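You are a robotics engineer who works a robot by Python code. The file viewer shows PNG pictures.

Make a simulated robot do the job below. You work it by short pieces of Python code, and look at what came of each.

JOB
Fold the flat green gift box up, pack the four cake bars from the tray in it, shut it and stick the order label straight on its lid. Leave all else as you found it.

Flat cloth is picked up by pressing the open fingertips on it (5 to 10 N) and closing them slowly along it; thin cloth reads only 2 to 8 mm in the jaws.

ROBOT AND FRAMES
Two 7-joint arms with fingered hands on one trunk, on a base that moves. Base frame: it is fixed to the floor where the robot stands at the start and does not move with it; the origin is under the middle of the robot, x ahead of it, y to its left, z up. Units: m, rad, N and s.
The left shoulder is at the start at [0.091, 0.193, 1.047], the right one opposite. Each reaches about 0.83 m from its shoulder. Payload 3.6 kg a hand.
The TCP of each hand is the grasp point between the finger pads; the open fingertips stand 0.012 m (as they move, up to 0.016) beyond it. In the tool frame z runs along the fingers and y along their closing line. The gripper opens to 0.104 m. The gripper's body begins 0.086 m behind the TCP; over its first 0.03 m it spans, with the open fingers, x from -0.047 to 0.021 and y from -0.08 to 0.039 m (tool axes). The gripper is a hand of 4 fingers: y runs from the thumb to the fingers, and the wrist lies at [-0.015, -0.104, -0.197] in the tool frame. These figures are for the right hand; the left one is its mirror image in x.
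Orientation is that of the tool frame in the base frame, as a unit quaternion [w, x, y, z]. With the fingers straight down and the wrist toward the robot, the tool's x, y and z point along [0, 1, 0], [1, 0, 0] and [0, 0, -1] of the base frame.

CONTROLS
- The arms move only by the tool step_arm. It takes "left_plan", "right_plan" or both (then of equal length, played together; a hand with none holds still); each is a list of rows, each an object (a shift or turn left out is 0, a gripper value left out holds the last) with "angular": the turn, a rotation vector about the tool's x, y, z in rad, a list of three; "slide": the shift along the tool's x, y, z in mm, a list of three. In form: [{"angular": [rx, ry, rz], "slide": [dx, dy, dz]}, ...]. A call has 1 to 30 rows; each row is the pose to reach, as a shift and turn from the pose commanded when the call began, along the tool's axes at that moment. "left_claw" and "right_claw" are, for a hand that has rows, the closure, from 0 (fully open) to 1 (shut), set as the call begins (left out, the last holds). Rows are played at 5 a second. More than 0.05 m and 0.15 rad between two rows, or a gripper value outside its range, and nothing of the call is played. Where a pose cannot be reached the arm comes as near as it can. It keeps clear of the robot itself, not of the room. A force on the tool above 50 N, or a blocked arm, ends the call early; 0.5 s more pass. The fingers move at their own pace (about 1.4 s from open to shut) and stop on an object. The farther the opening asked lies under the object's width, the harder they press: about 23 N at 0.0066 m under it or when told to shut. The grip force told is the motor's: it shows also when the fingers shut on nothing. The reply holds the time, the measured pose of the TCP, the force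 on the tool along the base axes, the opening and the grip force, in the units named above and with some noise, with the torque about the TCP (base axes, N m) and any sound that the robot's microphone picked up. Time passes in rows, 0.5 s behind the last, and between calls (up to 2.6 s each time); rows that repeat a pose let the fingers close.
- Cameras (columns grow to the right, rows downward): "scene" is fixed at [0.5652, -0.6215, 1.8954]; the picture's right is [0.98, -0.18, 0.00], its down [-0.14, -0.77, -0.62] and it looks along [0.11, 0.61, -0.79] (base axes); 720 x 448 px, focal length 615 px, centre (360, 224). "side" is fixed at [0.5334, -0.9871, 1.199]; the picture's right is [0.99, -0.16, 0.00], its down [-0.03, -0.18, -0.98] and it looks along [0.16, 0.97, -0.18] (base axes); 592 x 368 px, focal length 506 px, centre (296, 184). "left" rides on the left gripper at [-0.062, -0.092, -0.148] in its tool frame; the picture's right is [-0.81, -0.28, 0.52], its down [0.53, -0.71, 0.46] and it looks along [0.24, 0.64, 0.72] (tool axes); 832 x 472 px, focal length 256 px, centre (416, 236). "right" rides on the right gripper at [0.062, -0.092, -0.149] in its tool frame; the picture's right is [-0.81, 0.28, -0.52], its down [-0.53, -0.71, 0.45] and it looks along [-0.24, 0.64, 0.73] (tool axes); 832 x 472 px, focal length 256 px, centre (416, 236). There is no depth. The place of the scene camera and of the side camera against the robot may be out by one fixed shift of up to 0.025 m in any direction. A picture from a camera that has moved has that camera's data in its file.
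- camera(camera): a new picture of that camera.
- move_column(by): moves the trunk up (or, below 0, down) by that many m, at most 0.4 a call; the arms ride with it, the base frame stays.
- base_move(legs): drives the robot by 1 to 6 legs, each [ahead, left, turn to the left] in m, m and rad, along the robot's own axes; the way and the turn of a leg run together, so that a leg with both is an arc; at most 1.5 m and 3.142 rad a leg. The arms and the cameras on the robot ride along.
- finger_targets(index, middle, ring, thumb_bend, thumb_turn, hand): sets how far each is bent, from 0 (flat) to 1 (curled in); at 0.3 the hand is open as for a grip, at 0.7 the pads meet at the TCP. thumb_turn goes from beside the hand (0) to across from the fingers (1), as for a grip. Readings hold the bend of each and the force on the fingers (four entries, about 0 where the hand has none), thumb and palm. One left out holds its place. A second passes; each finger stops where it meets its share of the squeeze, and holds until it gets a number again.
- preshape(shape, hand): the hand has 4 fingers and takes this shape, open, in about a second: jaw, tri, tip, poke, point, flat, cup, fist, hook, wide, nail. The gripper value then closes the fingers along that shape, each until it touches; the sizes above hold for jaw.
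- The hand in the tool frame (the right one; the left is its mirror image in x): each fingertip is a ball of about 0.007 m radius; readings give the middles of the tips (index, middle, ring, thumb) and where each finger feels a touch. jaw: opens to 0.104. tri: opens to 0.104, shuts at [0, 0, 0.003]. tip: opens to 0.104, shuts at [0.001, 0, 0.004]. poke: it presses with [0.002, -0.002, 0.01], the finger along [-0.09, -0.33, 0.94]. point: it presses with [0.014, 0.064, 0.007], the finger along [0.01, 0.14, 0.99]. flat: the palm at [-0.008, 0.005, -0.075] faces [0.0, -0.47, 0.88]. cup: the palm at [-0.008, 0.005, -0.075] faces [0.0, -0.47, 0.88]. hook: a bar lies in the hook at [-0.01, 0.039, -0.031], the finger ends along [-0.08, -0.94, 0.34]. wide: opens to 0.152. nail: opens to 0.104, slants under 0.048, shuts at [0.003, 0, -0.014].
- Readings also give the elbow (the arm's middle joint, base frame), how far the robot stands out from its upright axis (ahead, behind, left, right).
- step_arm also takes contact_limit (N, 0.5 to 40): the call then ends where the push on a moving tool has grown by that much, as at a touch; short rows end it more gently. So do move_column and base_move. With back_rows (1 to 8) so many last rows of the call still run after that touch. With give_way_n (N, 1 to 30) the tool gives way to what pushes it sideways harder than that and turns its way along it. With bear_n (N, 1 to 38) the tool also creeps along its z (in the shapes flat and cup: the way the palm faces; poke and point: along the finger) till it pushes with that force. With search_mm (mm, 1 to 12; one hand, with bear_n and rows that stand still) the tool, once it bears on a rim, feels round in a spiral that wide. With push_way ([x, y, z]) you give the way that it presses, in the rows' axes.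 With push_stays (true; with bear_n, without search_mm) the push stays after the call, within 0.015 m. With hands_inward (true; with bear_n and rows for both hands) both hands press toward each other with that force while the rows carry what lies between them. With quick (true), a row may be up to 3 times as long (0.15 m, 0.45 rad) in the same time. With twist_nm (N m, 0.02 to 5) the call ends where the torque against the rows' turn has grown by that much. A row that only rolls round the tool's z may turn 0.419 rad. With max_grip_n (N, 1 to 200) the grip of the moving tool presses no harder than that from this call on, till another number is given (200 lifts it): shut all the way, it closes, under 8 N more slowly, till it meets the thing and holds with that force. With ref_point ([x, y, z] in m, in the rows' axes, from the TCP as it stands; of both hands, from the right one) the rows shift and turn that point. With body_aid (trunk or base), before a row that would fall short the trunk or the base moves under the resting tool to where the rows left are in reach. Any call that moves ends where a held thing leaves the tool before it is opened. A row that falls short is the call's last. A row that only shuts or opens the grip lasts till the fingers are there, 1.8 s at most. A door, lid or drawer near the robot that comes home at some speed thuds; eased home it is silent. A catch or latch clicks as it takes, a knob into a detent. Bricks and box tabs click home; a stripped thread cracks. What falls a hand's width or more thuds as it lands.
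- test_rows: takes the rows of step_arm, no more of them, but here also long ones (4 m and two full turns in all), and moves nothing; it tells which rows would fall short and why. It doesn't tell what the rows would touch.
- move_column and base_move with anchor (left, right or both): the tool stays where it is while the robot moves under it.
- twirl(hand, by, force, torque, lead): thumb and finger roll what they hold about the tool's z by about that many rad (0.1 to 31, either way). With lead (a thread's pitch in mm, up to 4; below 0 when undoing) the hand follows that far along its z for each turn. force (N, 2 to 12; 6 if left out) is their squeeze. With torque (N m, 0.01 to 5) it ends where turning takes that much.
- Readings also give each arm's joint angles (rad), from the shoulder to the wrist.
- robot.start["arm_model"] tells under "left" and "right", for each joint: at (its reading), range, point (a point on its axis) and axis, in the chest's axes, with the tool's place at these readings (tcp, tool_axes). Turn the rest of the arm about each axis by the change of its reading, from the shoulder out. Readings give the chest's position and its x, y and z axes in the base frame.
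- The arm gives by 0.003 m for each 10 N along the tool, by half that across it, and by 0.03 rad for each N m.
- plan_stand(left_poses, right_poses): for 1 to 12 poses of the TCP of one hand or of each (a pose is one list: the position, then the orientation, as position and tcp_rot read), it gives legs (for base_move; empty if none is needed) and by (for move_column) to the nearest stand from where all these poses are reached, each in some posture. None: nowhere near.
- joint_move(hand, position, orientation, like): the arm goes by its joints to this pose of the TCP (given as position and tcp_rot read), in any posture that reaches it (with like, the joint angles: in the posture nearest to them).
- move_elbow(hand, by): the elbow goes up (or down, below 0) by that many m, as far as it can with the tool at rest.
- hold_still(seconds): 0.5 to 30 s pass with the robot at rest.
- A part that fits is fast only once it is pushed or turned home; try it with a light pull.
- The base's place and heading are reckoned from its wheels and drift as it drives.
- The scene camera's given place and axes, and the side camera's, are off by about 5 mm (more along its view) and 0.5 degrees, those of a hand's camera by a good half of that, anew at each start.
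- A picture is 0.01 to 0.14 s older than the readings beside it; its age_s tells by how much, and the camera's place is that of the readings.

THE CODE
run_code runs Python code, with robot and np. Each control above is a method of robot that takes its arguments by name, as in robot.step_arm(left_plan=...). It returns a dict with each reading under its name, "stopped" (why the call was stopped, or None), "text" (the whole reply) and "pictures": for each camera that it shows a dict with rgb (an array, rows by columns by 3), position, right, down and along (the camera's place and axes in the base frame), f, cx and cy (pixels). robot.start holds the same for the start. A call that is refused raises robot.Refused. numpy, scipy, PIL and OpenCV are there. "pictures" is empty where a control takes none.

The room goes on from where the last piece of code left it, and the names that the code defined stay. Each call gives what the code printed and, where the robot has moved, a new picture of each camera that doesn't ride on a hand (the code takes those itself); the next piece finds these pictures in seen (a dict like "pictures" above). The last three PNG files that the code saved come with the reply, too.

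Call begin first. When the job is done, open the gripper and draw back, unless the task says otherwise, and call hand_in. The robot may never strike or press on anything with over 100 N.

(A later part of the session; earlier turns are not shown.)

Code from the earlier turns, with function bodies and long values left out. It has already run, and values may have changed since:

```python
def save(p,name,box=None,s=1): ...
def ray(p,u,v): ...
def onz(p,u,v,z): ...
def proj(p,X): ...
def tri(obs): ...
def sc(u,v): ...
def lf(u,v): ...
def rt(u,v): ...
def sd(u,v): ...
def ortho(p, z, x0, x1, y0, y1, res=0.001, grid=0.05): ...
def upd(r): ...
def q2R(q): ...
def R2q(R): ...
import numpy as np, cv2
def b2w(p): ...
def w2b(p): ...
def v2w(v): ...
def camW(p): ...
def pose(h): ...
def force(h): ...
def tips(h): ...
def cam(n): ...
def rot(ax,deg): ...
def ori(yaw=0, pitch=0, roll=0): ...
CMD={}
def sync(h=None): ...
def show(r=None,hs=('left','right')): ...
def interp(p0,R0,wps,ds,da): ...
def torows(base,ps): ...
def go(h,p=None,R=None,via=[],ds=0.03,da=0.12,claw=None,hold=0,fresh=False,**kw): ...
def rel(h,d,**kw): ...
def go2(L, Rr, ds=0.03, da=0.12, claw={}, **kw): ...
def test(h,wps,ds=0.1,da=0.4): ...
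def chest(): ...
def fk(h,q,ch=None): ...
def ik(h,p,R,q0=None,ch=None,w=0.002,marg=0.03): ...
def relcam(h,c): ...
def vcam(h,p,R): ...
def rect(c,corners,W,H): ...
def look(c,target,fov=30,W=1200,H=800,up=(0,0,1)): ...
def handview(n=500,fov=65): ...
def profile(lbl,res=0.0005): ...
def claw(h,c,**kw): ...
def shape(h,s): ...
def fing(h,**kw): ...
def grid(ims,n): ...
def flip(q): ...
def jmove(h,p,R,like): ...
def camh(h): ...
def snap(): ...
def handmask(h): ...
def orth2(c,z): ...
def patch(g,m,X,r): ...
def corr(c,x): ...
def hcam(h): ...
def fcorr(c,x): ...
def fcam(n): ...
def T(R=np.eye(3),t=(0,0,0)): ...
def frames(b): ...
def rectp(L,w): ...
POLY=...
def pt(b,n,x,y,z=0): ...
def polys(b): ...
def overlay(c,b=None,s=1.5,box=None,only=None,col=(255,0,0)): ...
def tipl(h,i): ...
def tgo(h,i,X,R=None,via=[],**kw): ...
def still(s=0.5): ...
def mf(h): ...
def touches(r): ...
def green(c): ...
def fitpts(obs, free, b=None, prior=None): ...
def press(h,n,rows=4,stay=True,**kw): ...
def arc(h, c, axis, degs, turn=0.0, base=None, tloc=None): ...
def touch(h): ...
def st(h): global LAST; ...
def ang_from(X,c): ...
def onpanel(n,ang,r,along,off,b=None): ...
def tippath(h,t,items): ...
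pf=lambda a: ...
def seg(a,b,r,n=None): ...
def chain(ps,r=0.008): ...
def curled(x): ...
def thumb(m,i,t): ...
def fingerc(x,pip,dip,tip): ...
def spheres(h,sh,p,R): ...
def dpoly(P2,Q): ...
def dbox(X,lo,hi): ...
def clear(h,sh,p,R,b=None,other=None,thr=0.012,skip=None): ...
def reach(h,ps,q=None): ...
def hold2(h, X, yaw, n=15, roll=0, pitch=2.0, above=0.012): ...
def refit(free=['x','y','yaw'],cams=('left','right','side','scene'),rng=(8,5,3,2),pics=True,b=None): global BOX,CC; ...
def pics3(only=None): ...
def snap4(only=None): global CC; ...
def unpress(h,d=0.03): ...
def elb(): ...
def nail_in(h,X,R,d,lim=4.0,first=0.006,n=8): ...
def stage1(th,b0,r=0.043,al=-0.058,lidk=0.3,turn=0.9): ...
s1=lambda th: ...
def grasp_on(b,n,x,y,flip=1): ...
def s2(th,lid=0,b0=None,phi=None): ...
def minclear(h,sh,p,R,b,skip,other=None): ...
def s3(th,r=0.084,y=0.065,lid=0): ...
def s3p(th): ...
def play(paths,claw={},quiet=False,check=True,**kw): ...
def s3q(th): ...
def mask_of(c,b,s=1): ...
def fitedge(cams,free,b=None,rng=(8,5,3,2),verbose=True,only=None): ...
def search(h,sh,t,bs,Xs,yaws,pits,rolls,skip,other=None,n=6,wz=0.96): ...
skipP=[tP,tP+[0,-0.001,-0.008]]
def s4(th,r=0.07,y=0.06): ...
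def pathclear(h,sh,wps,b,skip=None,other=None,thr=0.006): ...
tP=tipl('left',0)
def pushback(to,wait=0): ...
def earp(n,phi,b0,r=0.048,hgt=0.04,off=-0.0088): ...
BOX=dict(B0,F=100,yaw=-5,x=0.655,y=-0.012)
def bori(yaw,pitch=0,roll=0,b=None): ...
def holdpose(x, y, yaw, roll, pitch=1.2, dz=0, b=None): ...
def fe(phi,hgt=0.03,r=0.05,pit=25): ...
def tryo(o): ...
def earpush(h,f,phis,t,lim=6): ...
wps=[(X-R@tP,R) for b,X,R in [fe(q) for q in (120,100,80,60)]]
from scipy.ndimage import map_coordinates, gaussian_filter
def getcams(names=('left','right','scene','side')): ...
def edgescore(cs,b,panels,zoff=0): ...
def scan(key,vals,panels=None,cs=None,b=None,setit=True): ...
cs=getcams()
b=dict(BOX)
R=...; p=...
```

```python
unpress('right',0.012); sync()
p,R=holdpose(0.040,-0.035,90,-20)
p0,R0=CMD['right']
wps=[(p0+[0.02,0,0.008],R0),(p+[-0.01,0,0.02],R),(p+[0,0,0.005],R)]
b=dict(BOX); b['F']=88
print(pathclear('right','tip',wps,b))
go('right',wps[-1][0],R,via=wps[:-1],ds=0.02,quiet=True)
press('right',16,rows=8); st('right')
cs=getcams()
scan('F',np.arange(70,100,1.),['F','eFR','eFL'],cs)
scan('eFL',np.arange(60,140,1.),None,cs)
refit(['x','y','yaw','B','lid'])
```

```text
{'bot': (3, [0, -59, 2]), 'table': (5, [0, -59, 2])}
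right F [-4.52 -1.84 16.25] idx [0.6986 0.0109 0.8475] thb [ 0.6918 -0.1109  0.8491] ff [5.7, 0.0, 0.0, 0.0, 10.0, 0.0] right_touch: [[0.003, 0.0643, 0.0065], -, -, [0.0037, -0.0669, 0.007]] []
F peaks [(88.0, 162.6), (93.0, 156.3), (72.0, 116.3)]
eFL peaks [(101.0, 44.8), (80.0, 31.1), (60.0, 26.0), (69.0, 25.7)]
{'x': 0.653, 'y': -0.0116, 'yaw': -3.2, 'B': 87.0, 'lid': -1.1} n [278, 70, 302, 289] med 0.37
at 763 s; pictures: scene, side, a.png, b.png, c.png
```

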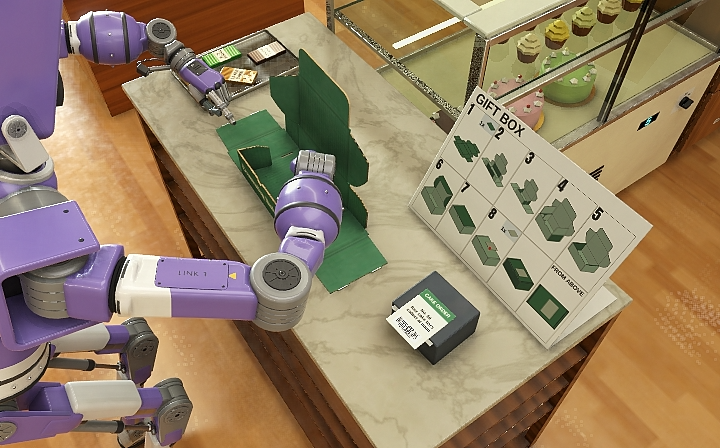

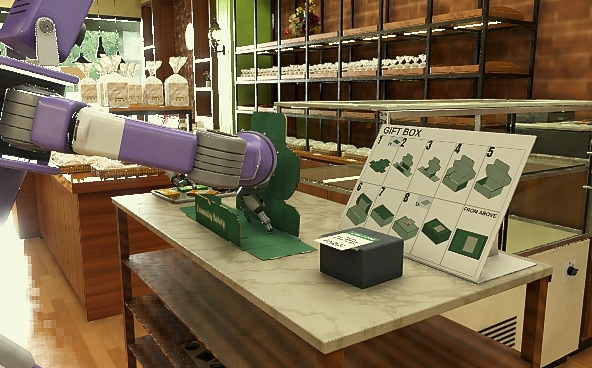

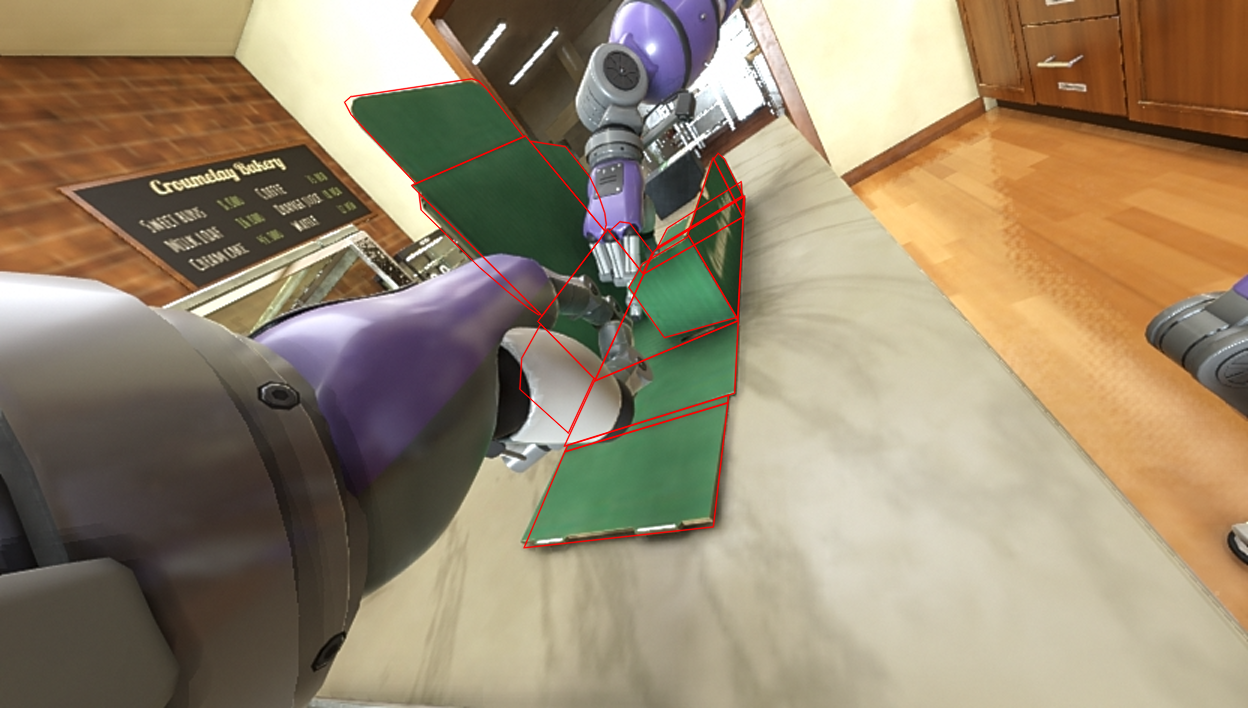

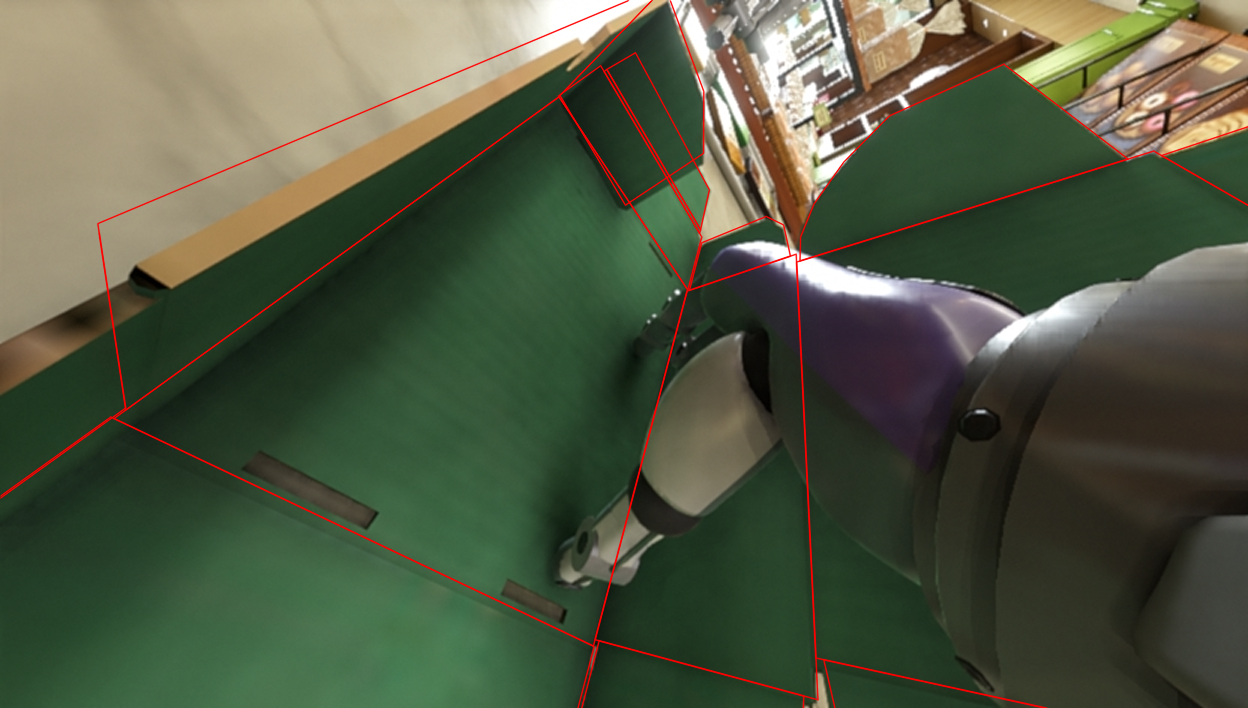

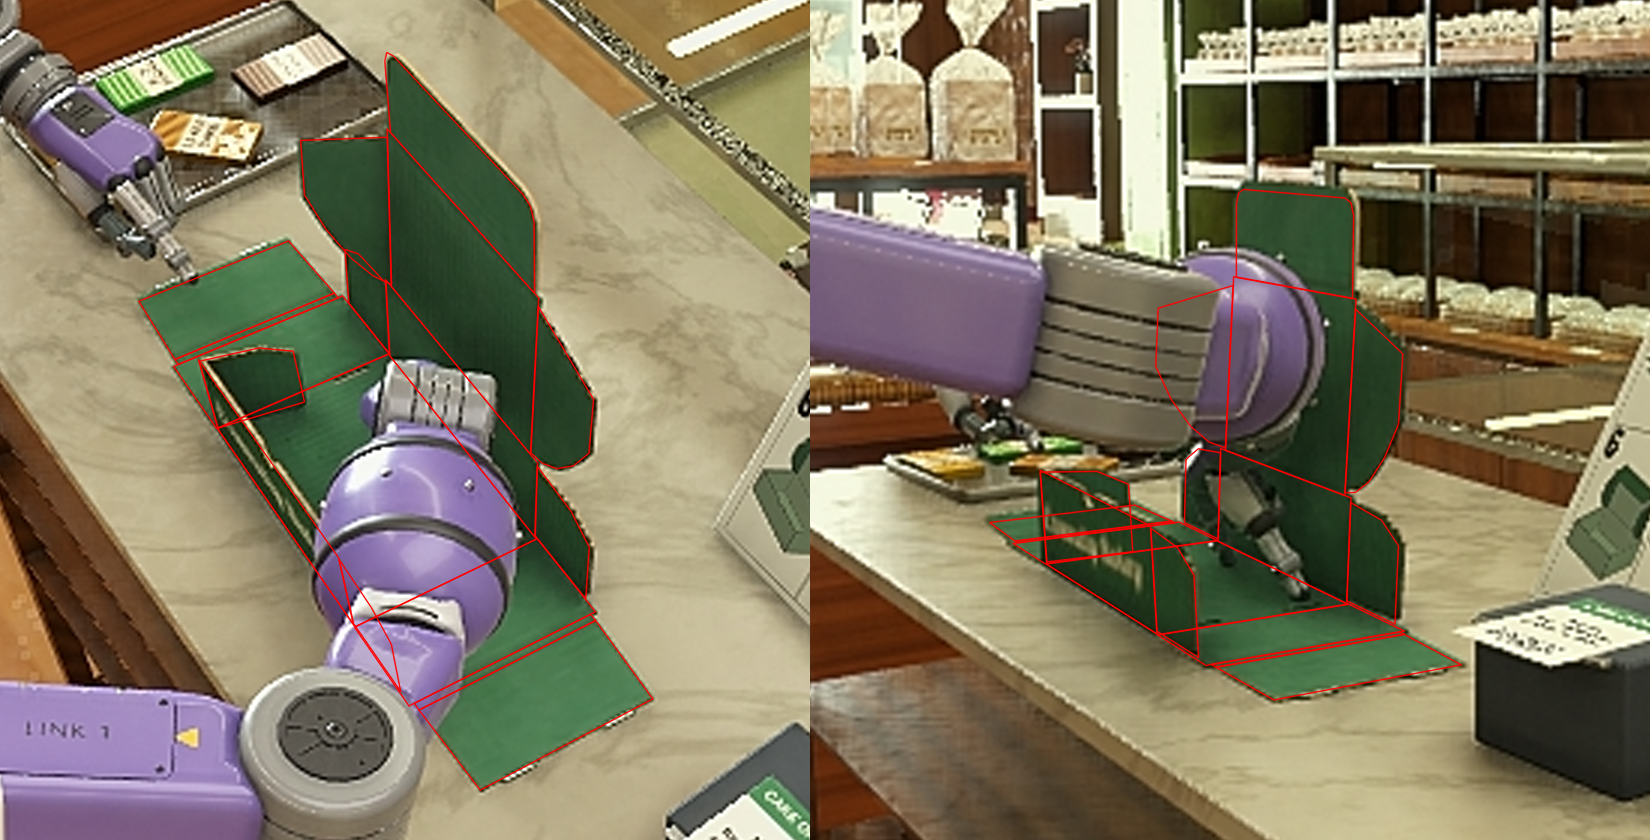

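```python
BOX['F']=92
def rollhold(h,deg,n=18):
    sync()
    tp=tips(h); c=(tp[0]+tp[3])/2; ax=tp[0]-tp[3]
    k=max(1,int(abs(deg)/4))
    wps=arc(h,c,ax,list(np.linspace(0,deg,k+1)[1:]),1.0)
    go(h,wps[-1][0],wps[-1][1],via=wps[:-1],da=0.06,bear_n=n,push_stays=True,hold=2,quiet=True)
    sync(); st(h)
rollhold('right',12)
refit(['x','y','yaw','B','lid'],pics=False)
print(clear('right','tip',*pose('right'),BOX,thr=0.02))
oth=('right','tip')+tuple(pose('right'))
B0=dict(BOX)
for phi in (-20,0,30,60,90,120):
    b,X=earp('eBL',phi,B0,r=0.052,hgt=0.028)
    print(phi,X)
    search('left','point',tP,[b],[X],range(-120,-40,10),(15,25,32),(-30,-15,0,15),skipP,other=oth,n=4)
```

```text
right F [ 0.32  0.81 18.29] idx [0.7007 0.007  0.8483] thb [ 0.6942 -0.1077  0.8487] ff [9.3, 0.0, 0.6, 0.0, 8.7, 0.1] right_touch: [[0.0026, 0.0597, 0.0094], -, [-0.0374, 0.0256, -0.0343], [0.0037, -0.0662, 0.0065]] []
{'x': 0.6532, 'y': -0.0112, 'yaw': -3.2, 'B': 85.2, 'lid': -1.5} n [258, 97, 303, 281] med 0.34
{'bot': (-2, [2, 54, 4]), 'B': (-3, [-28, 27, -29]), 'lid': (0, [-32, 26, -83]), 'tuck': (19, [-15, -104, -197]), 'sR': (11, [0, -59, 2]), 'fR': (2, [-15, -104, -197]), 'table': (0, [2, 54, 4])}
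-20 [0.7635 0.1378 0.8667]
    (-6, 'eBL') -60 25 15 0.5 0.5 0.98
    (-6, 'eBL') -50 25 15 0.46 0.46 0.98
    (-7, 'eBL') -70 25 15 0.53 0.53 0.98
    (-7, 'eBL') -50 25 0 0.51 0.51 0.97
0 [0.7467 0.1449 0.8682]
    (-5, 'eBL') -60 15 -15 0.58 0.58 1.0
    (-6, 'eBL') -60 25 -15 0.58 0.58 0.96
    (-7, 'eBL') -50 25 15 0.45 0.45 0.98
    (-8, 'eBL') -60 25 15 0.48 0.48 0.98
30 [0.7195 0.1438 0.8704]
    (4, 'eBL') -50 15 -30 0.56 0.56 0.98
    (2, 'eBL') -80 25 0 0.58 0.58 0.98
    (2, 'eBL') -60 15 -15 0.55 0.55 1.0
    (2, 'eBL') -60 25 -15 0.56 0.56 0.97
60 [0.6965 0.1293 0.8723]
    (10, 'eBL') -60 15 -30 0.57 0.57 0.98
    (9, 'eBL') -70 25 -15 0.57 0.57 0.97
    (9, 'eBL') -50 15 -30 0.54 0.54 0.98
    (8, 'eBL') -100 25 15 0.58 0.58 0.98
90 [0.6838 0.1051 0.8733]
    (11, 'eBL') -100 25 15 0.57 0.57 0.98
    (11, 'eBL') -90 25 0 0.58 0.58 0.98
    (11, 'eBL') -80 25 0 0.54 0.54 0.98
    (11, 'eBL') -70 25 -15 0.55 0.55 0.97
120 [0.6848 0.0778 0.8731]
    (12, 'eBL') -80 25 15 0.48 0.48 0.98
    (12, 'eBL') -50 25 -15 0.47 0.47 0.97
    (11, 'eBL') -90 25 15 0.52 0.52 0.98
    (11, 'eBL') -80 25 0 0.53 0.53 0.98
at 771 s; pictures: scene, side
```

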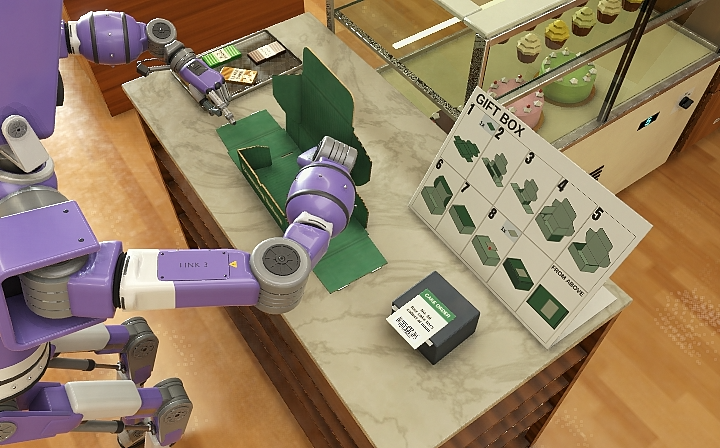

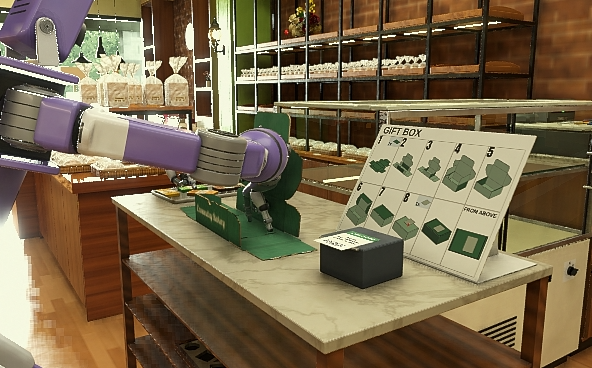

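```python
pH,RH=pose('right')
unpress('right',0.014); sync()
print(pose('right')[0])
r=upd(robot.base_move(legs=[[0.055,0,0]],anchor='both')); print(r['stopped'])
sync(); print(pose('right')[0],pose('left')[0],chest()); elb()
```

```text
[ 0.6954 -0.0494  0.8553]
None
[ 0.6934 -0.0511  0.8543] [0.6168 0.2448 0.8889] (array([ 0.2164, -0.0029,  1.1535]), array([[ 0.8663,  0.0061,  0.4994],
       [-0.0053,  1.    , -0.0031],
       [-0.4994,  0.    ,  0.8664]]))
elbows [0.313 0.495 1.107] [ 0.484 -0.37   1.079]
at 776 s; pictures: scene, side
```

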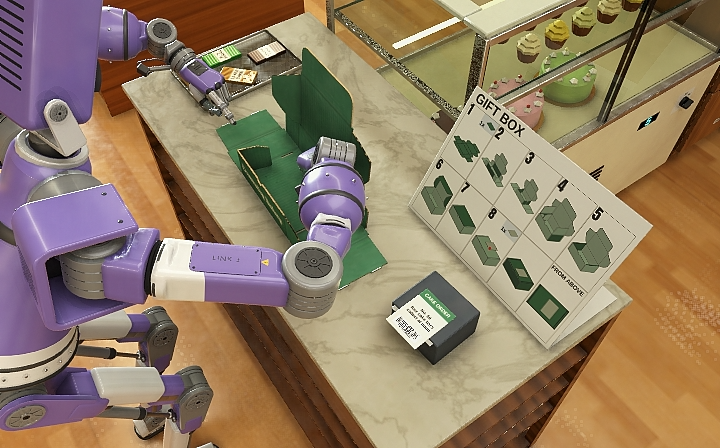

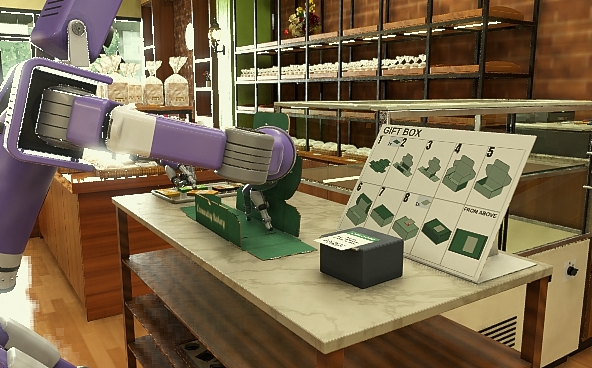

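```python
go('right',pH+[0,0,0.004],RH,quiet=True)
press('right',18,rows=8); st('right')
refit(['x','y','yaw','B','lid'],pics=False)
oth=('right','tip')+tuple(pose('right'))
B0=dict(BOX)
for phi in (-12,0,30,60,90,120):
    b,X=earp('eBL',phi,B0,r=0.056,hgt=0.028)
    print(phi,X)
    search('left','point',tP,[b],[X],range(-120,-40,10),(20,25,32),(-15,0,15),skipP,other=oth,n=4)
```

```text
right F [-4.67 -0.78 17.27] idx [0.7049 0.0115 0.8469] thb [ 0.6976 -0.1077  0.8486] ff [4.5, 0.0, 0.6, 0.1, 13.2, 0.1] right_touch: [[0.0012, 0.0577, 0.0069], -, [-0.0376, 0.0243, -0.0332], [0.0025, -0.0614, 0.0066]] []
{'x': 0.6554, 'y': -0.0112, 'yaw': -2.8, 'B': 84.4, 'lid': -1.5} n [242, 93, 295, 284] med 0.48
-12 [0.7596 0.1459 0.8669]
    (-5, 'eBL') -70 20 -15 0.58 0.58 0.98
    (-6, 'eBL') -50 25 15 0.41 0.41 0.98
    (-7, 'eBL') -80 25 0 0.57 0.57 0.97
    (-7, 'eBL') -60 20 -15 0.54 0.54 0.98
0 [0.7484 0.1495 0.868 ]
    (-2, 'eBL') -70 20 -15 0.57 0.57 0.98
    (-2, 'eBL') -70 25 -15 0.58 0.58 0.96
    (-4, 'eBL') -80 25 0 0.56 0.56 0.98
    (-4, 'eBL') -60 20 -15 0.53 0.53 0.98
30 [0.7193 0.1478 0.8709]
    (6, 'eBL') -80 20 -15 0.58 0.58 0.99
    (4, 'eBL') -90 25 0 0.57 0.57 0.98
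    (4, 'eBL') -70 20 -15 0.54 0.54 0.99
    (4, 'eBL') -70 25 -15 0.55 0.55 0.97
60 [0.6948 0.1317 0.8732]
    (10, 'eBL') -100 25 0 0.58 0.58 0.98
    (10, 'eBL') -90 20 -15 0.58 0.58 0.99
    (10, 'eBL') -80 25 -15 0.56 0.56 0.97
    (9, 'eBL') -110 25 15 0.57 0.57 0.98
90 [0.6817 0.1055 0.8743]
    (11, 'eBL') -120 25 15 0.58 0.58 0.98
    (11, 'eBL') -110 25 15 0.55 0.55 0.98
    (11, 'eBL') -100 25 0 0.56 0.56 0.98
    (11, 'eBL') -100 25 15 0.52 0.52 0.98
120 [0.6833 0.0762 0.874 ]
    (12, 'eBL') -90 25 15 0.47 0.47 0.98
    (12, 'eBL') -50 25 -15 0.42 0.42 0.97
    (11, 'eBL') -80 25 0 0.48 0.48 0.98
    (11, 'eFL') -80 25 15 0.43 0.43 0.98
at 782 s; pictures: scene, side
```

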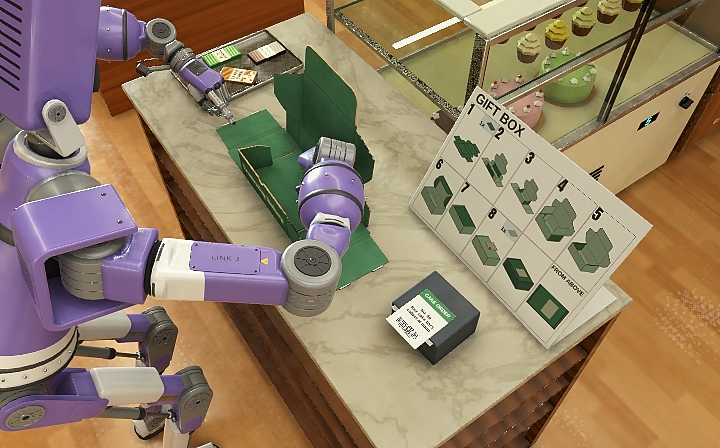

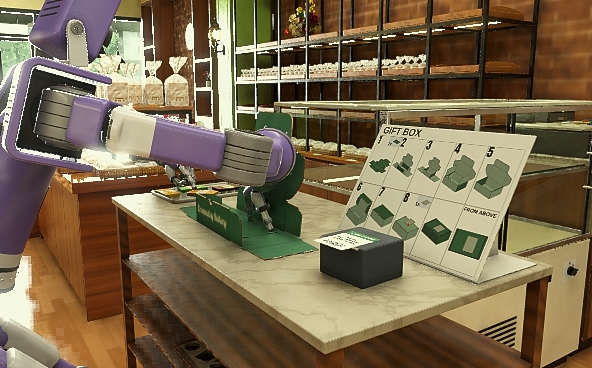

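```python
def be(phi,hgt=0.028,r=0.056):
    b,X=earp('eBL',phi,B0,r=r,hgt=hgt)
    return b,X,ori(np.interp(phi,(0,70,125),(-76,-80,-80)),25,0)
b,X,R=be(-10); X=X+[0,0.004,0]
p=X-R@tP
wps=[(p+[-0.06,0.07,0.02],R),(p+[0,0.05,0.01],R),(p,R)]
print(pathclear('left','point',wps,B0,skip=skipP,other=oth))
for phi in (0,20,40,60,80,100,120):
    b,X,R=be(phi); print(phi,clear('left','point',X-R@tP,R,b,other=oth,skip=skipP,thr=0.01))
print(test('left',wps))
```

```text
{'eBL': (4, [-13, 55, -23])}
0 {'eBL': (-5, [-13, 57, -16])}
20 {'eBL': (-1, [-13, 57, -16])}
40 {'eBL': (4, [-13, 57, -16])}
60 {'eBL': (7, [-13, 57, -16])}
80 {'eBL': (10, [-13, 57, -16])}
100 {}
120 {}
every row is in reach
left fingertips at the last pose, as now bent (base frame): [[0.606, 0.497, 0.868], [0.569, 0.58, 0.891], [0.579, 0.593, 0.895], [0.577, 0.526, 0.879]]
at 782 s; pictures: scene, side
```

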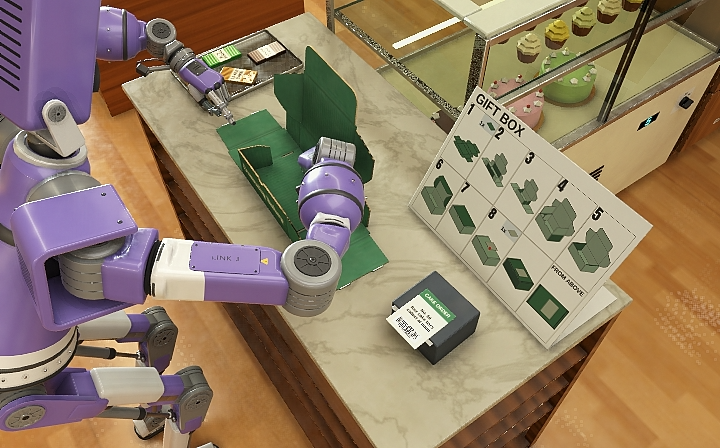

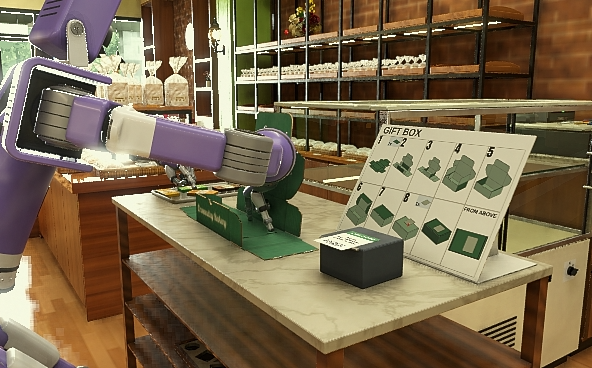

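```python
go('left',wps[-1][0],wps[-1][1],via=wps[:-1],quiet=True); st('left')
ok=earpush('left',be,[(0,10,20),(30,40,50),(60,70,80),(90,100,110),(121,)],tP,lim=4)
cs=getcams()
scan('eBL',np.arange(0,140,1.),None,cs)
snap4()
```

```text
left F [-0.23  0.14  0.13] idx [0.7552 0.1507 0.8698] thb [0.7414 0.1888 0.8806] ff [0.0, 0.1, 0.0, 0.1, 0.0, 0.1] None []
20 left F [ 0.48  0.24 -0.31] idx [0.727  0.151  0.8693] thb [0.7143 0.1875 0.8808] ff [0.8, 0.0, 0.0, 0.0, 0.0, 0.0] left_touch: [[-0.0209, 0.0598, -0.0181], -, -, -] []
50 left F [ 0.72  0.92 -0.27] idx [0.7008 0.1381 0.8721] thb [0.6885 0.1765 0.8839] ff [0.8, 0.1, 0.1, 0.0, 0.0, 0.0] left_touch: [[-0.0195, 0.0686, 0.0046], -, -, -] []
80 left F [0.29 0.68 0.22] idx [0.6835 0.1151 0.8742] thb [0.6726 0.153  0.8859] ff [0.7, 0.1, 0.0, 0.0, 0.0, 0.0] left_touch: [[-0.0178, 0.0661, 0.0058], -, -, -] []
110 left F [-0.38  0.81 -0.6 ] idx [0.6804 0.085  0.8743] thb [0.6689 0.1245 0.8855] ff [0.7, 0.0, 0.0, 0.1, 0.1, 0.0] left_touch: [[-0.0105, 0.0688, 0.0053], -, -, -] []
121 left F [-0.55  0.41  0.03] idx [0.6829 0.0758 0.8747] thb [0.672  0.1146 0.886 ] ff [0.6, 0.0, 0.0, 0.1, 0.0, 0.1] left_touch: [[-0.009, 0.068, 0.0053], -, -, -] []
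eBL peaks [(120.0, 45.5), (64.0, 34.3), (1.0, 34.1), (21.0, 34.0)]
at 807 s; pictures: scene, side, a.png, b.png, c.png
```

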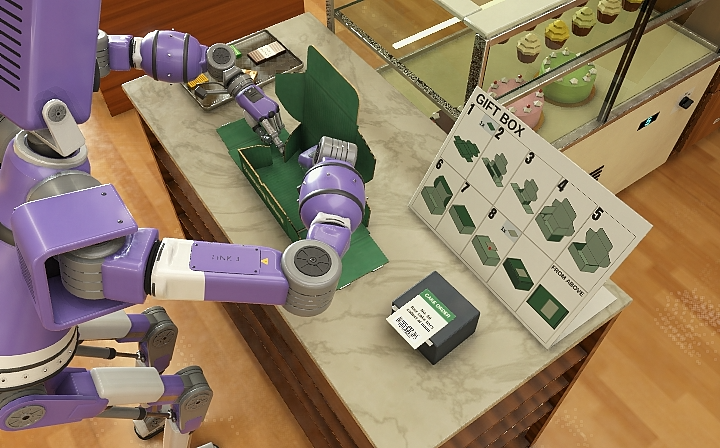

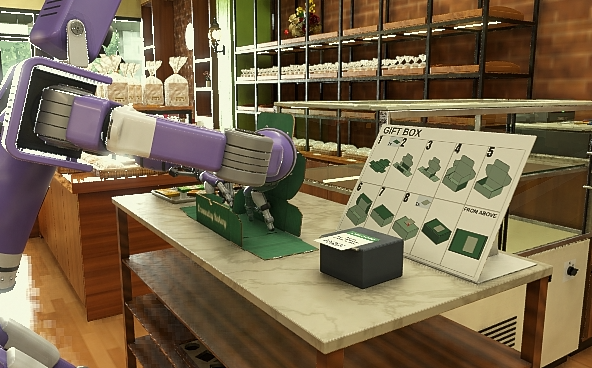

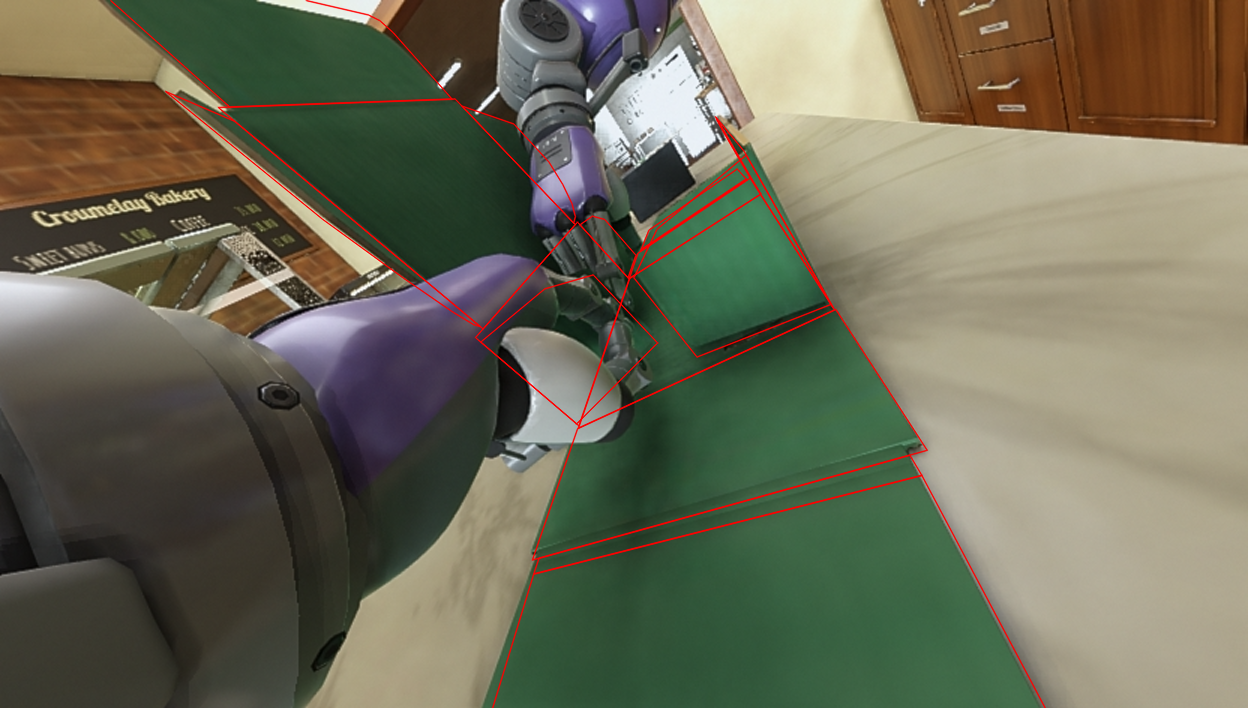

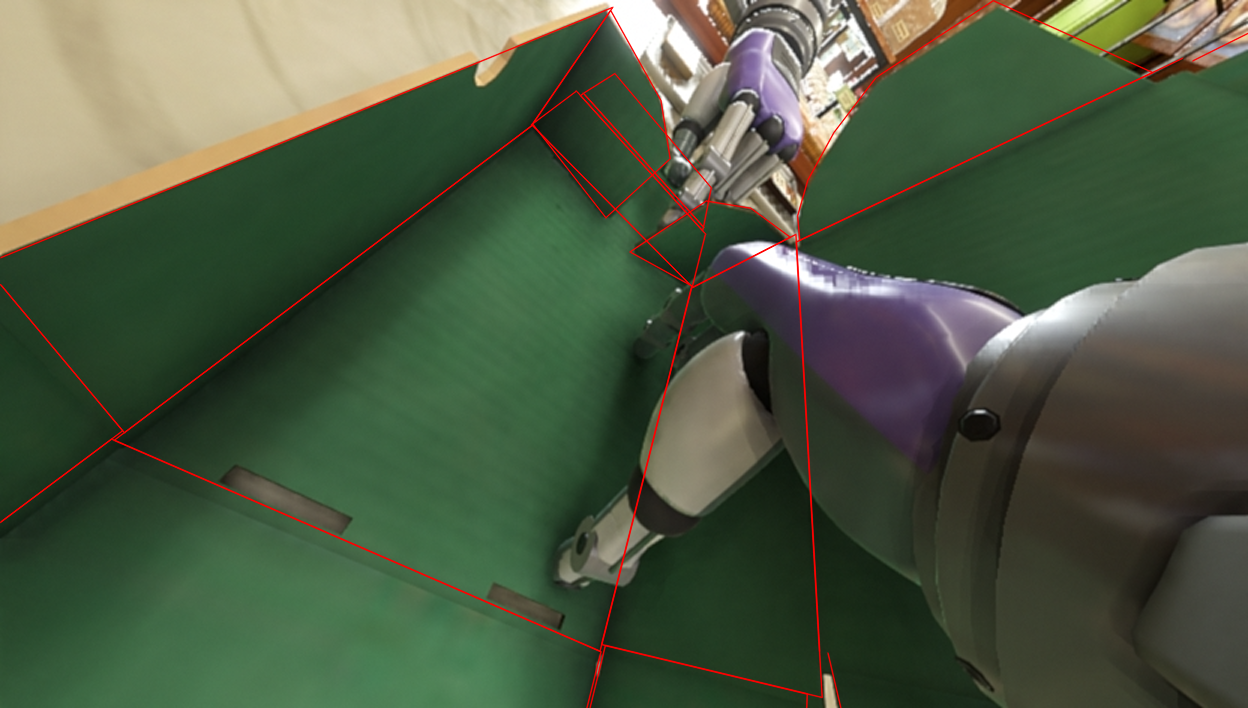

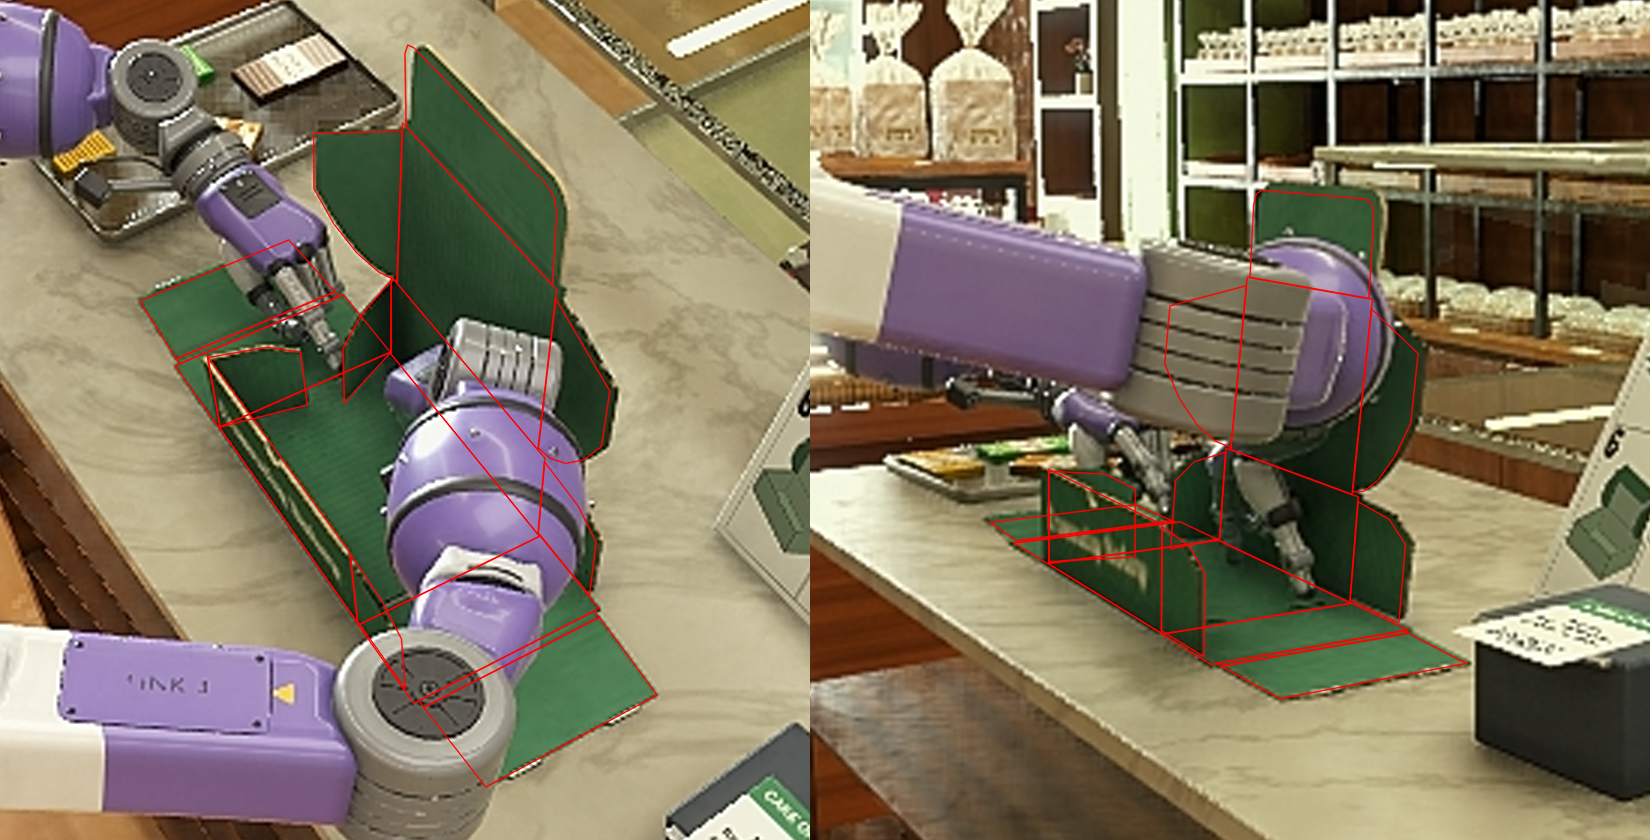

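```python
wps=[(X-R@tP,R) for b,X,R in [be(q) for q in (105,85)]]
p,R=wps[-1]
wps.append((p+[-0.01,0.05,0.03],R))
go('left',wps[-1][0],wps[-1][1],via=wps[:-1],ds=0.015,quiet=True)
still(1.0)
cs=getcams()
scan('eBL',np.arange(50,140,1.),None,cs)
scan('eFL',np.arange(50,140,1.),None,cs)
B0=dict(BOX)
for phi in (110,90,72):
    b,X=earp('eFL',phi,B0,r=0.058,hgt=0.05,off=0.0088)
    print(phi,X)
    search('left','point',tP,[b],[X],range(-90,-10,10),(-5,5,15),(-15,0,15),skipP,other=oth,n=3)
```

```text
eBL peaks [(94.0, 46.7), (57.0, 36.3), (51.0, 35.3), (80.0, 34.4)]
eFL peaks [(102.0, 47.2), (136.0, 25.6), (75.0, 25.3), (139.0, 25.3)]
110 [0.6391 0.0706 0.8892]
    (-1, 'F') -20 -5 0 0.28 0.28 1.1
    (-2, 'eFL') -40 -5 15 0.28 0.28 1.1
    (-2, 'eFL') -30 -5 0 0.29 0.29 1.1
90 [0.6466 0.0896 0.8889]
    (-3, 'eFL') -60 -5 15 0.32 0.32 1.1
    (-3, 'eFL') -20 -5 0 0.29 0.29 1.1
    (-3, 'eFL') -20 -5 15 0.28 0.28 1.1
72 [0.6474 0.1079 0.8889]
    (-3, 'eFL') -80 -5 -15 0.47 0.47 1.09
    (-3, 'eFL') -40 -5 15 0.29 0.29 1.1
    (-4, 'eFL') -90 -5 0 0.45 0.45 1.1
at 814 s; pictures: scene, side
```

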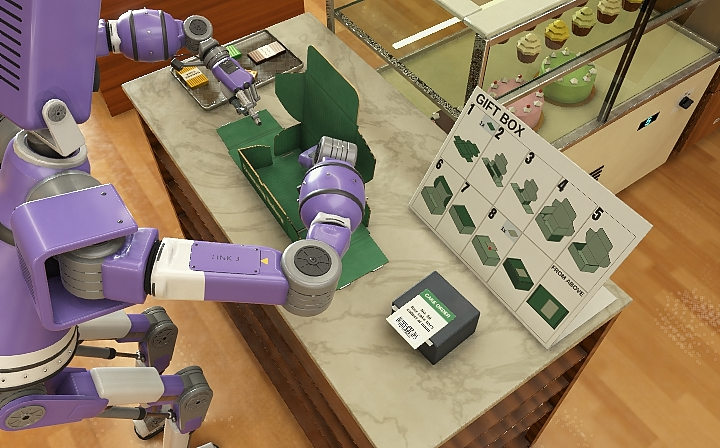

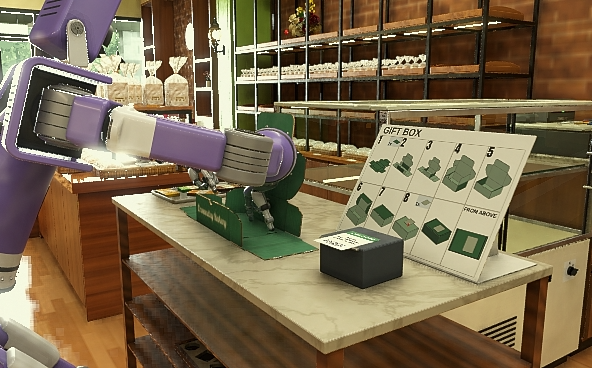

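```python
unpress('right',0.02); sync()
p0,R0=CMD['right']
Rr=ori(75,25)
tPR=tP*np.array([-1,1,1]); skipPR=[s*np.array([-1,1,1]) for s in skipP]
wps=[(p0+[-0.025,0,0.02],R0),(p0+[-0.03,-0.10,0.05],R0),(np.array([0.63,-0.27,0.97]),Rr)]
print(pathclear('right','tip',wps,BOX))
go('right',wps[-1][0],wps[-1][1],via=wps[:-1],quiet=True)
shape('right','point'); st('right')
rel('left',[0,0.02,0.07],quiet=True)
shape('left','tip'); claw('left',0.0,max_grip_n=200)
refit(['x','y','yaw','B','lid'],pics=False)
for y in (0.0,0.015):
  for roll in (20,8):
    p,R=holdpose(0.040,y,-90,roll)
    print(y,roll,clear('left','tip',p,R,BOX,thr=0.02))
```

```text
{}
right F [-0.49 -0.25  0.08] idx [ 0.6303 -0.2096  0.9976] thb [ 0.6154 -0.2479  1.0071] ff [0.0, 0.1, 0.0, 0.0, 0.0, 0.0] None []
{'x': 0.656, 'y': -0.0126, 'yaw': -2.7, 'B': 86.7, 'lid': -2.0} n [284, 129, 254, 292] med 0.36
0.0 20 {'bot': (0, [0, -59, 2]), 'B': (11, [28, 27, -29]), 'fL': (19, [15, -105, -198]), 'table': (2, [0, -59, 2])}
0.0 8 {'bot': (0, [0, -59, 2]), 'B': (3, [28, 27, -29]), 'lid': (4, [32, 26, -83]), 'tuck': (7, [15, -104, -197]), 'fL': (-14, [15, -105, -198]), 'table': (2, [0, -59, 2])}
0.015 20 {'bot': (0, [0, -59, 2]), 'B': (11, [28, 27, -29]), 'fL': (11, [15, -105, -198]), 'table': (2, [0, -59, 2])}
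0.015 8 {'bot': (0, [0, -59, 2]), 'B': (3, [28, 27, -29]), 'lid': (4, [32, 26, -83]), 'tuck': (11, [15, -104, -197]), 'fL': (-22, [15, -105, -198]), 'table': (2, [0, -59, 2])}
at 827 s; pictures: scene, side
```

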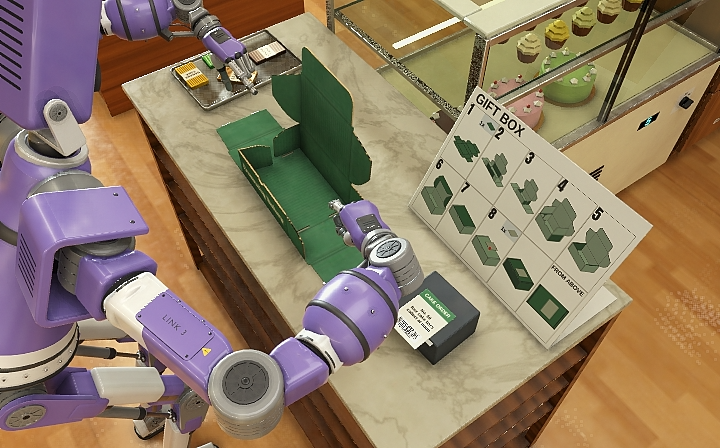

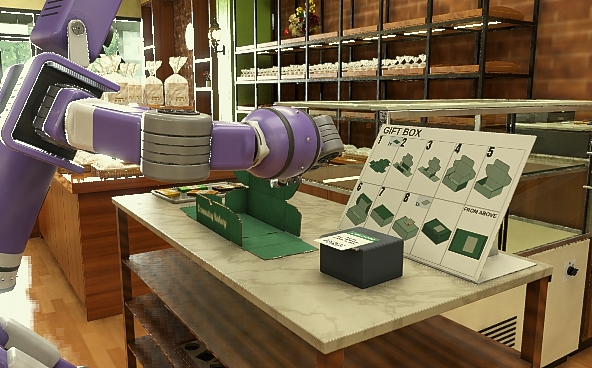

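```python
b=dict(BOX); b['B']=84.5
for yaw in (-90,-80,-70):
    for roll in (14,18,22):
        for x in np.arange(0.066,-0.01,-0.001):
            p,R=holdpose(x,0.005,yaw,roll)
            c=clear('left','tip',p,R,b,thr=0.03)
            m=min([c[k][0] for k in c if k in('B',)] or [30])
            if m>=-3: break
        print(yaw,roll,round(x,3),{k:v for k,v in c.items() if k not in('bot','table') and v[0]<15})
```

```text
-90 14 0.052 {'B': (-3, [28, 27, -29]), 'lid': (5, [32, 26, -83]), 'fL': (-4, [15, -105, -198])}
-90 18 0.054 {'B': (-3, [28, 27, -29]), 'lid': (9, [28, 28, -55]), 'fL': (5, [15, -105, -198])}
-90 22 0.057 {'B': (-3, [28, 27, -29]), 'lid': (10, [28, 28, -48]), 'fL': (13, [15, -105, -198])}
-80 14 0.047 {'B': (-3, [28, 27, -29]), 'lid': (6, [32, 26, -83])}
-80 18 0.05 {'B': (-3, [28, 27, -29]), 'lid': (8, [28, 28, -55])}
-80 22 0.053 {'B': (-3, [28, 27, -29]), 'lid': (9, [28, 28, -48])}
-70 14 0.044 {'B': (-3, [28, 27, -29]), 'lid': (5, [32, 26, -83])}
-70 18 0.046 {'B': (-3, [28, 27, -29]), 'lid': (8, [28, 28, -55])}
-70 22 0.049 {'B': (-3, [28, 27, -29]), 'lid': (9, [28, 28, -48])}
at 827 s; pictures: none, as the robot has not moved
```

```python
def pressv(h,n,rows=8,d=(0,0,-1),stay=True):
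    sync(); R=CMD[h][1]
    r=upd(robot.step_arm(**{h+'_plan':[dict(slide=[0,0,0])]*rows},bear_n=n,push_stays=stay,push_way=list(R.T@np.array(d,float))))
    sync(); return r
p,R=holdpose(0.046,0.005,-78,22)
p0,R0=CMD['left']
wps=[(p0+[-0.03,0,0.03],R0),(p+[-0.035,0.06,0.11],R),(p+[-0.03,0.0,0.07],R),(p+[-0.008,0,0.02],R),(p+[0,0,0.005],R)]
print(pathclear('left','tip',wps,BOX,other=('right','point')+tuple(pose('right'))))
go('left',wps[-1][0],R,via=wps[:-1],ds=0.025,quiet=True); st('left')
pressv('left',16); st('left')
elb()
```

```text
{'B': (2, [28, 27, -29]), 'bot': (5, [0, -59, 2])}
left F [ 0.3   0.29 -0.2 ] idx [ 0.7114 -0.0671  0.8551] thb [0.6922 0.048  0.8542] ff [0.0, 0.1, 0.0, 0.0, 0.0, 0.0] None []
left F [ 0.07  0.65 17.52] idx [ 0.7107 -0.0671  0.8495] thb [0.6927 0.0488 0.8505] ff [6.3, 0.1, 0.0, 0.1, 11.2, 0.0] left_touch: [[-0.0026, 0.0601, 0.0075], -, -, [-0.0035, -0.0681, 0.0061]] []
elbows [0.504 0.343 1.073] [ 0.313 -0.498  1.116]
at 838 s; pictures: scene, side
```

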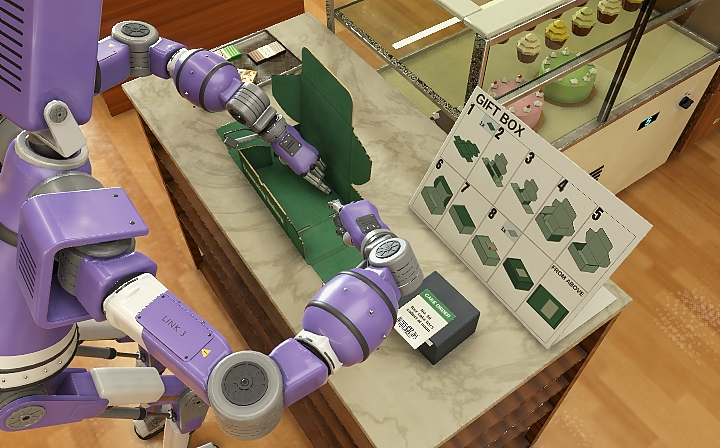

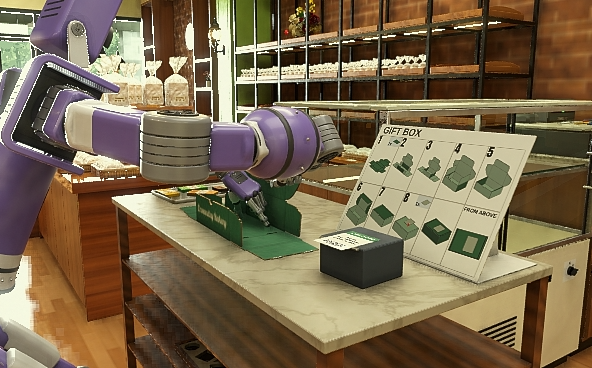

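```python
def rollhold(h,deg,n=18):
    sync()
    tp=tips(h); c=(tp[0]+tp[3])/2; ax=tp[0]-tp[3]
    k=max(1,int(abs(deg)/4))
    wps=arc(h,c,ax,list(np.linspace(0,deg,k+1)[1:]),1.0)
    go(h,wps[-1][0],wps[-1][1],via=wps[:-1],da=0.06,bear_n=n,push_stays=True,hold=2,quiet=True,push_way=list(CMD[h][1].T@np.array([0,0,-1.])))
    sync(); st(h)
rollhold('left',-8)
refit(['x','y','yaw','B','lid'],pics=False)
print(clear('left','tip',*pose('left'),BOX,thr=0.02))
oth=('left','tip')+tuple(pose('left'))
B0=dict(BOX)
tPR=tipl('right',0); print(tPR)
def be(phi,hgt=0.028,r=0.056):
    b,X=earp('eBR',phi,B0,r=r,hgt=hgt)
    return b,X,ori(np.interp(phi,(0,70,125),(72,76,76)),25,0)
b,X,R=be(-10); X=X+[0,-0.004,0]
p=X-R@tPR
wps=[(p+[-0.06,-0.04,0.06],R),(p+[0,-0.035,0.012],R),(p,R)]
print(pathclear('right','point',wps,B0,skip=skipPR,other=oth))
for phi in (0,20,40,60,80,100,120):
    b,X,R=be(phi); print(phi,clear('right','point',X-R@tPR,R,b,other=oth,skip=skipPR,thr=0.02))
print(test('right',wps))
```

```text
left F [-0.05  1.51 18.38] idx [ 0.7116 -0.0633  0.8491] thb [0.6932 0.047  0.8502] ff [8.6, 0.0, 0.5, 0.0, 9.9, 0.0] left_touch: [[-0.0033, 0.0583, 0.0097], -, [0.0378, 0.0269, -0.0317], [-0.0019, -0.0673, 0.0066]] []
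{'x': 0.655, 'y': -0.0123, 'yaw': -2.8, 'B': 85.4, 'lid': -3.2} n [126, 123, 240, 248] med 0.37
{'bot': (-1, [0, -59, 2]), 'B': (-5, [28, 27, -29]), 'lid': (4, [32, 26, -83]), 'table': (1, [0, -59, 2])}
[ 0.0139  0.0631 -0.0007]
{'printer': (-33, [-12, -72, -135]), 'eBR': (5, [13, 55, -23])}
0 {'eBR': (-4, [13, 57, -16]), 'printer': (-32, [-12, -72, -135])}
20 {'eBR': (0, [13, 57, -16]), 'iR': (20, [-10, 0, -31]), 'printer': (-31, [-12, -72, -135])}
40 {'eBR': (4, [13, 57, -16]), 'printer': (-29, [-12, -72, -135])}
60 {'eBR': (8, [13, 57, -16]), 'printer': (-28, [-12, -72, -135])}
80 {'eBR': (10, [13, 57, -16]), 'printer': (-25, [-12, -80, -140])}
100 {'eBR': (11, [13, 57, -16]), 'printer': (-12, [-12, -80, -140])}
120 {'eBR': (10, [13, 57, -16]), 'printer': (-3, [-15, -104, -197])}
every row is in reach
right fingertips at the last pose, as now bent (base frame): [[0.731, 0.188, 0.867], [0.765, 0.104, 0.889], [0.78, 0.1, 0.893], [0.732, 0.147, 0.877]]
at 846 s; pictures: scene, side
```

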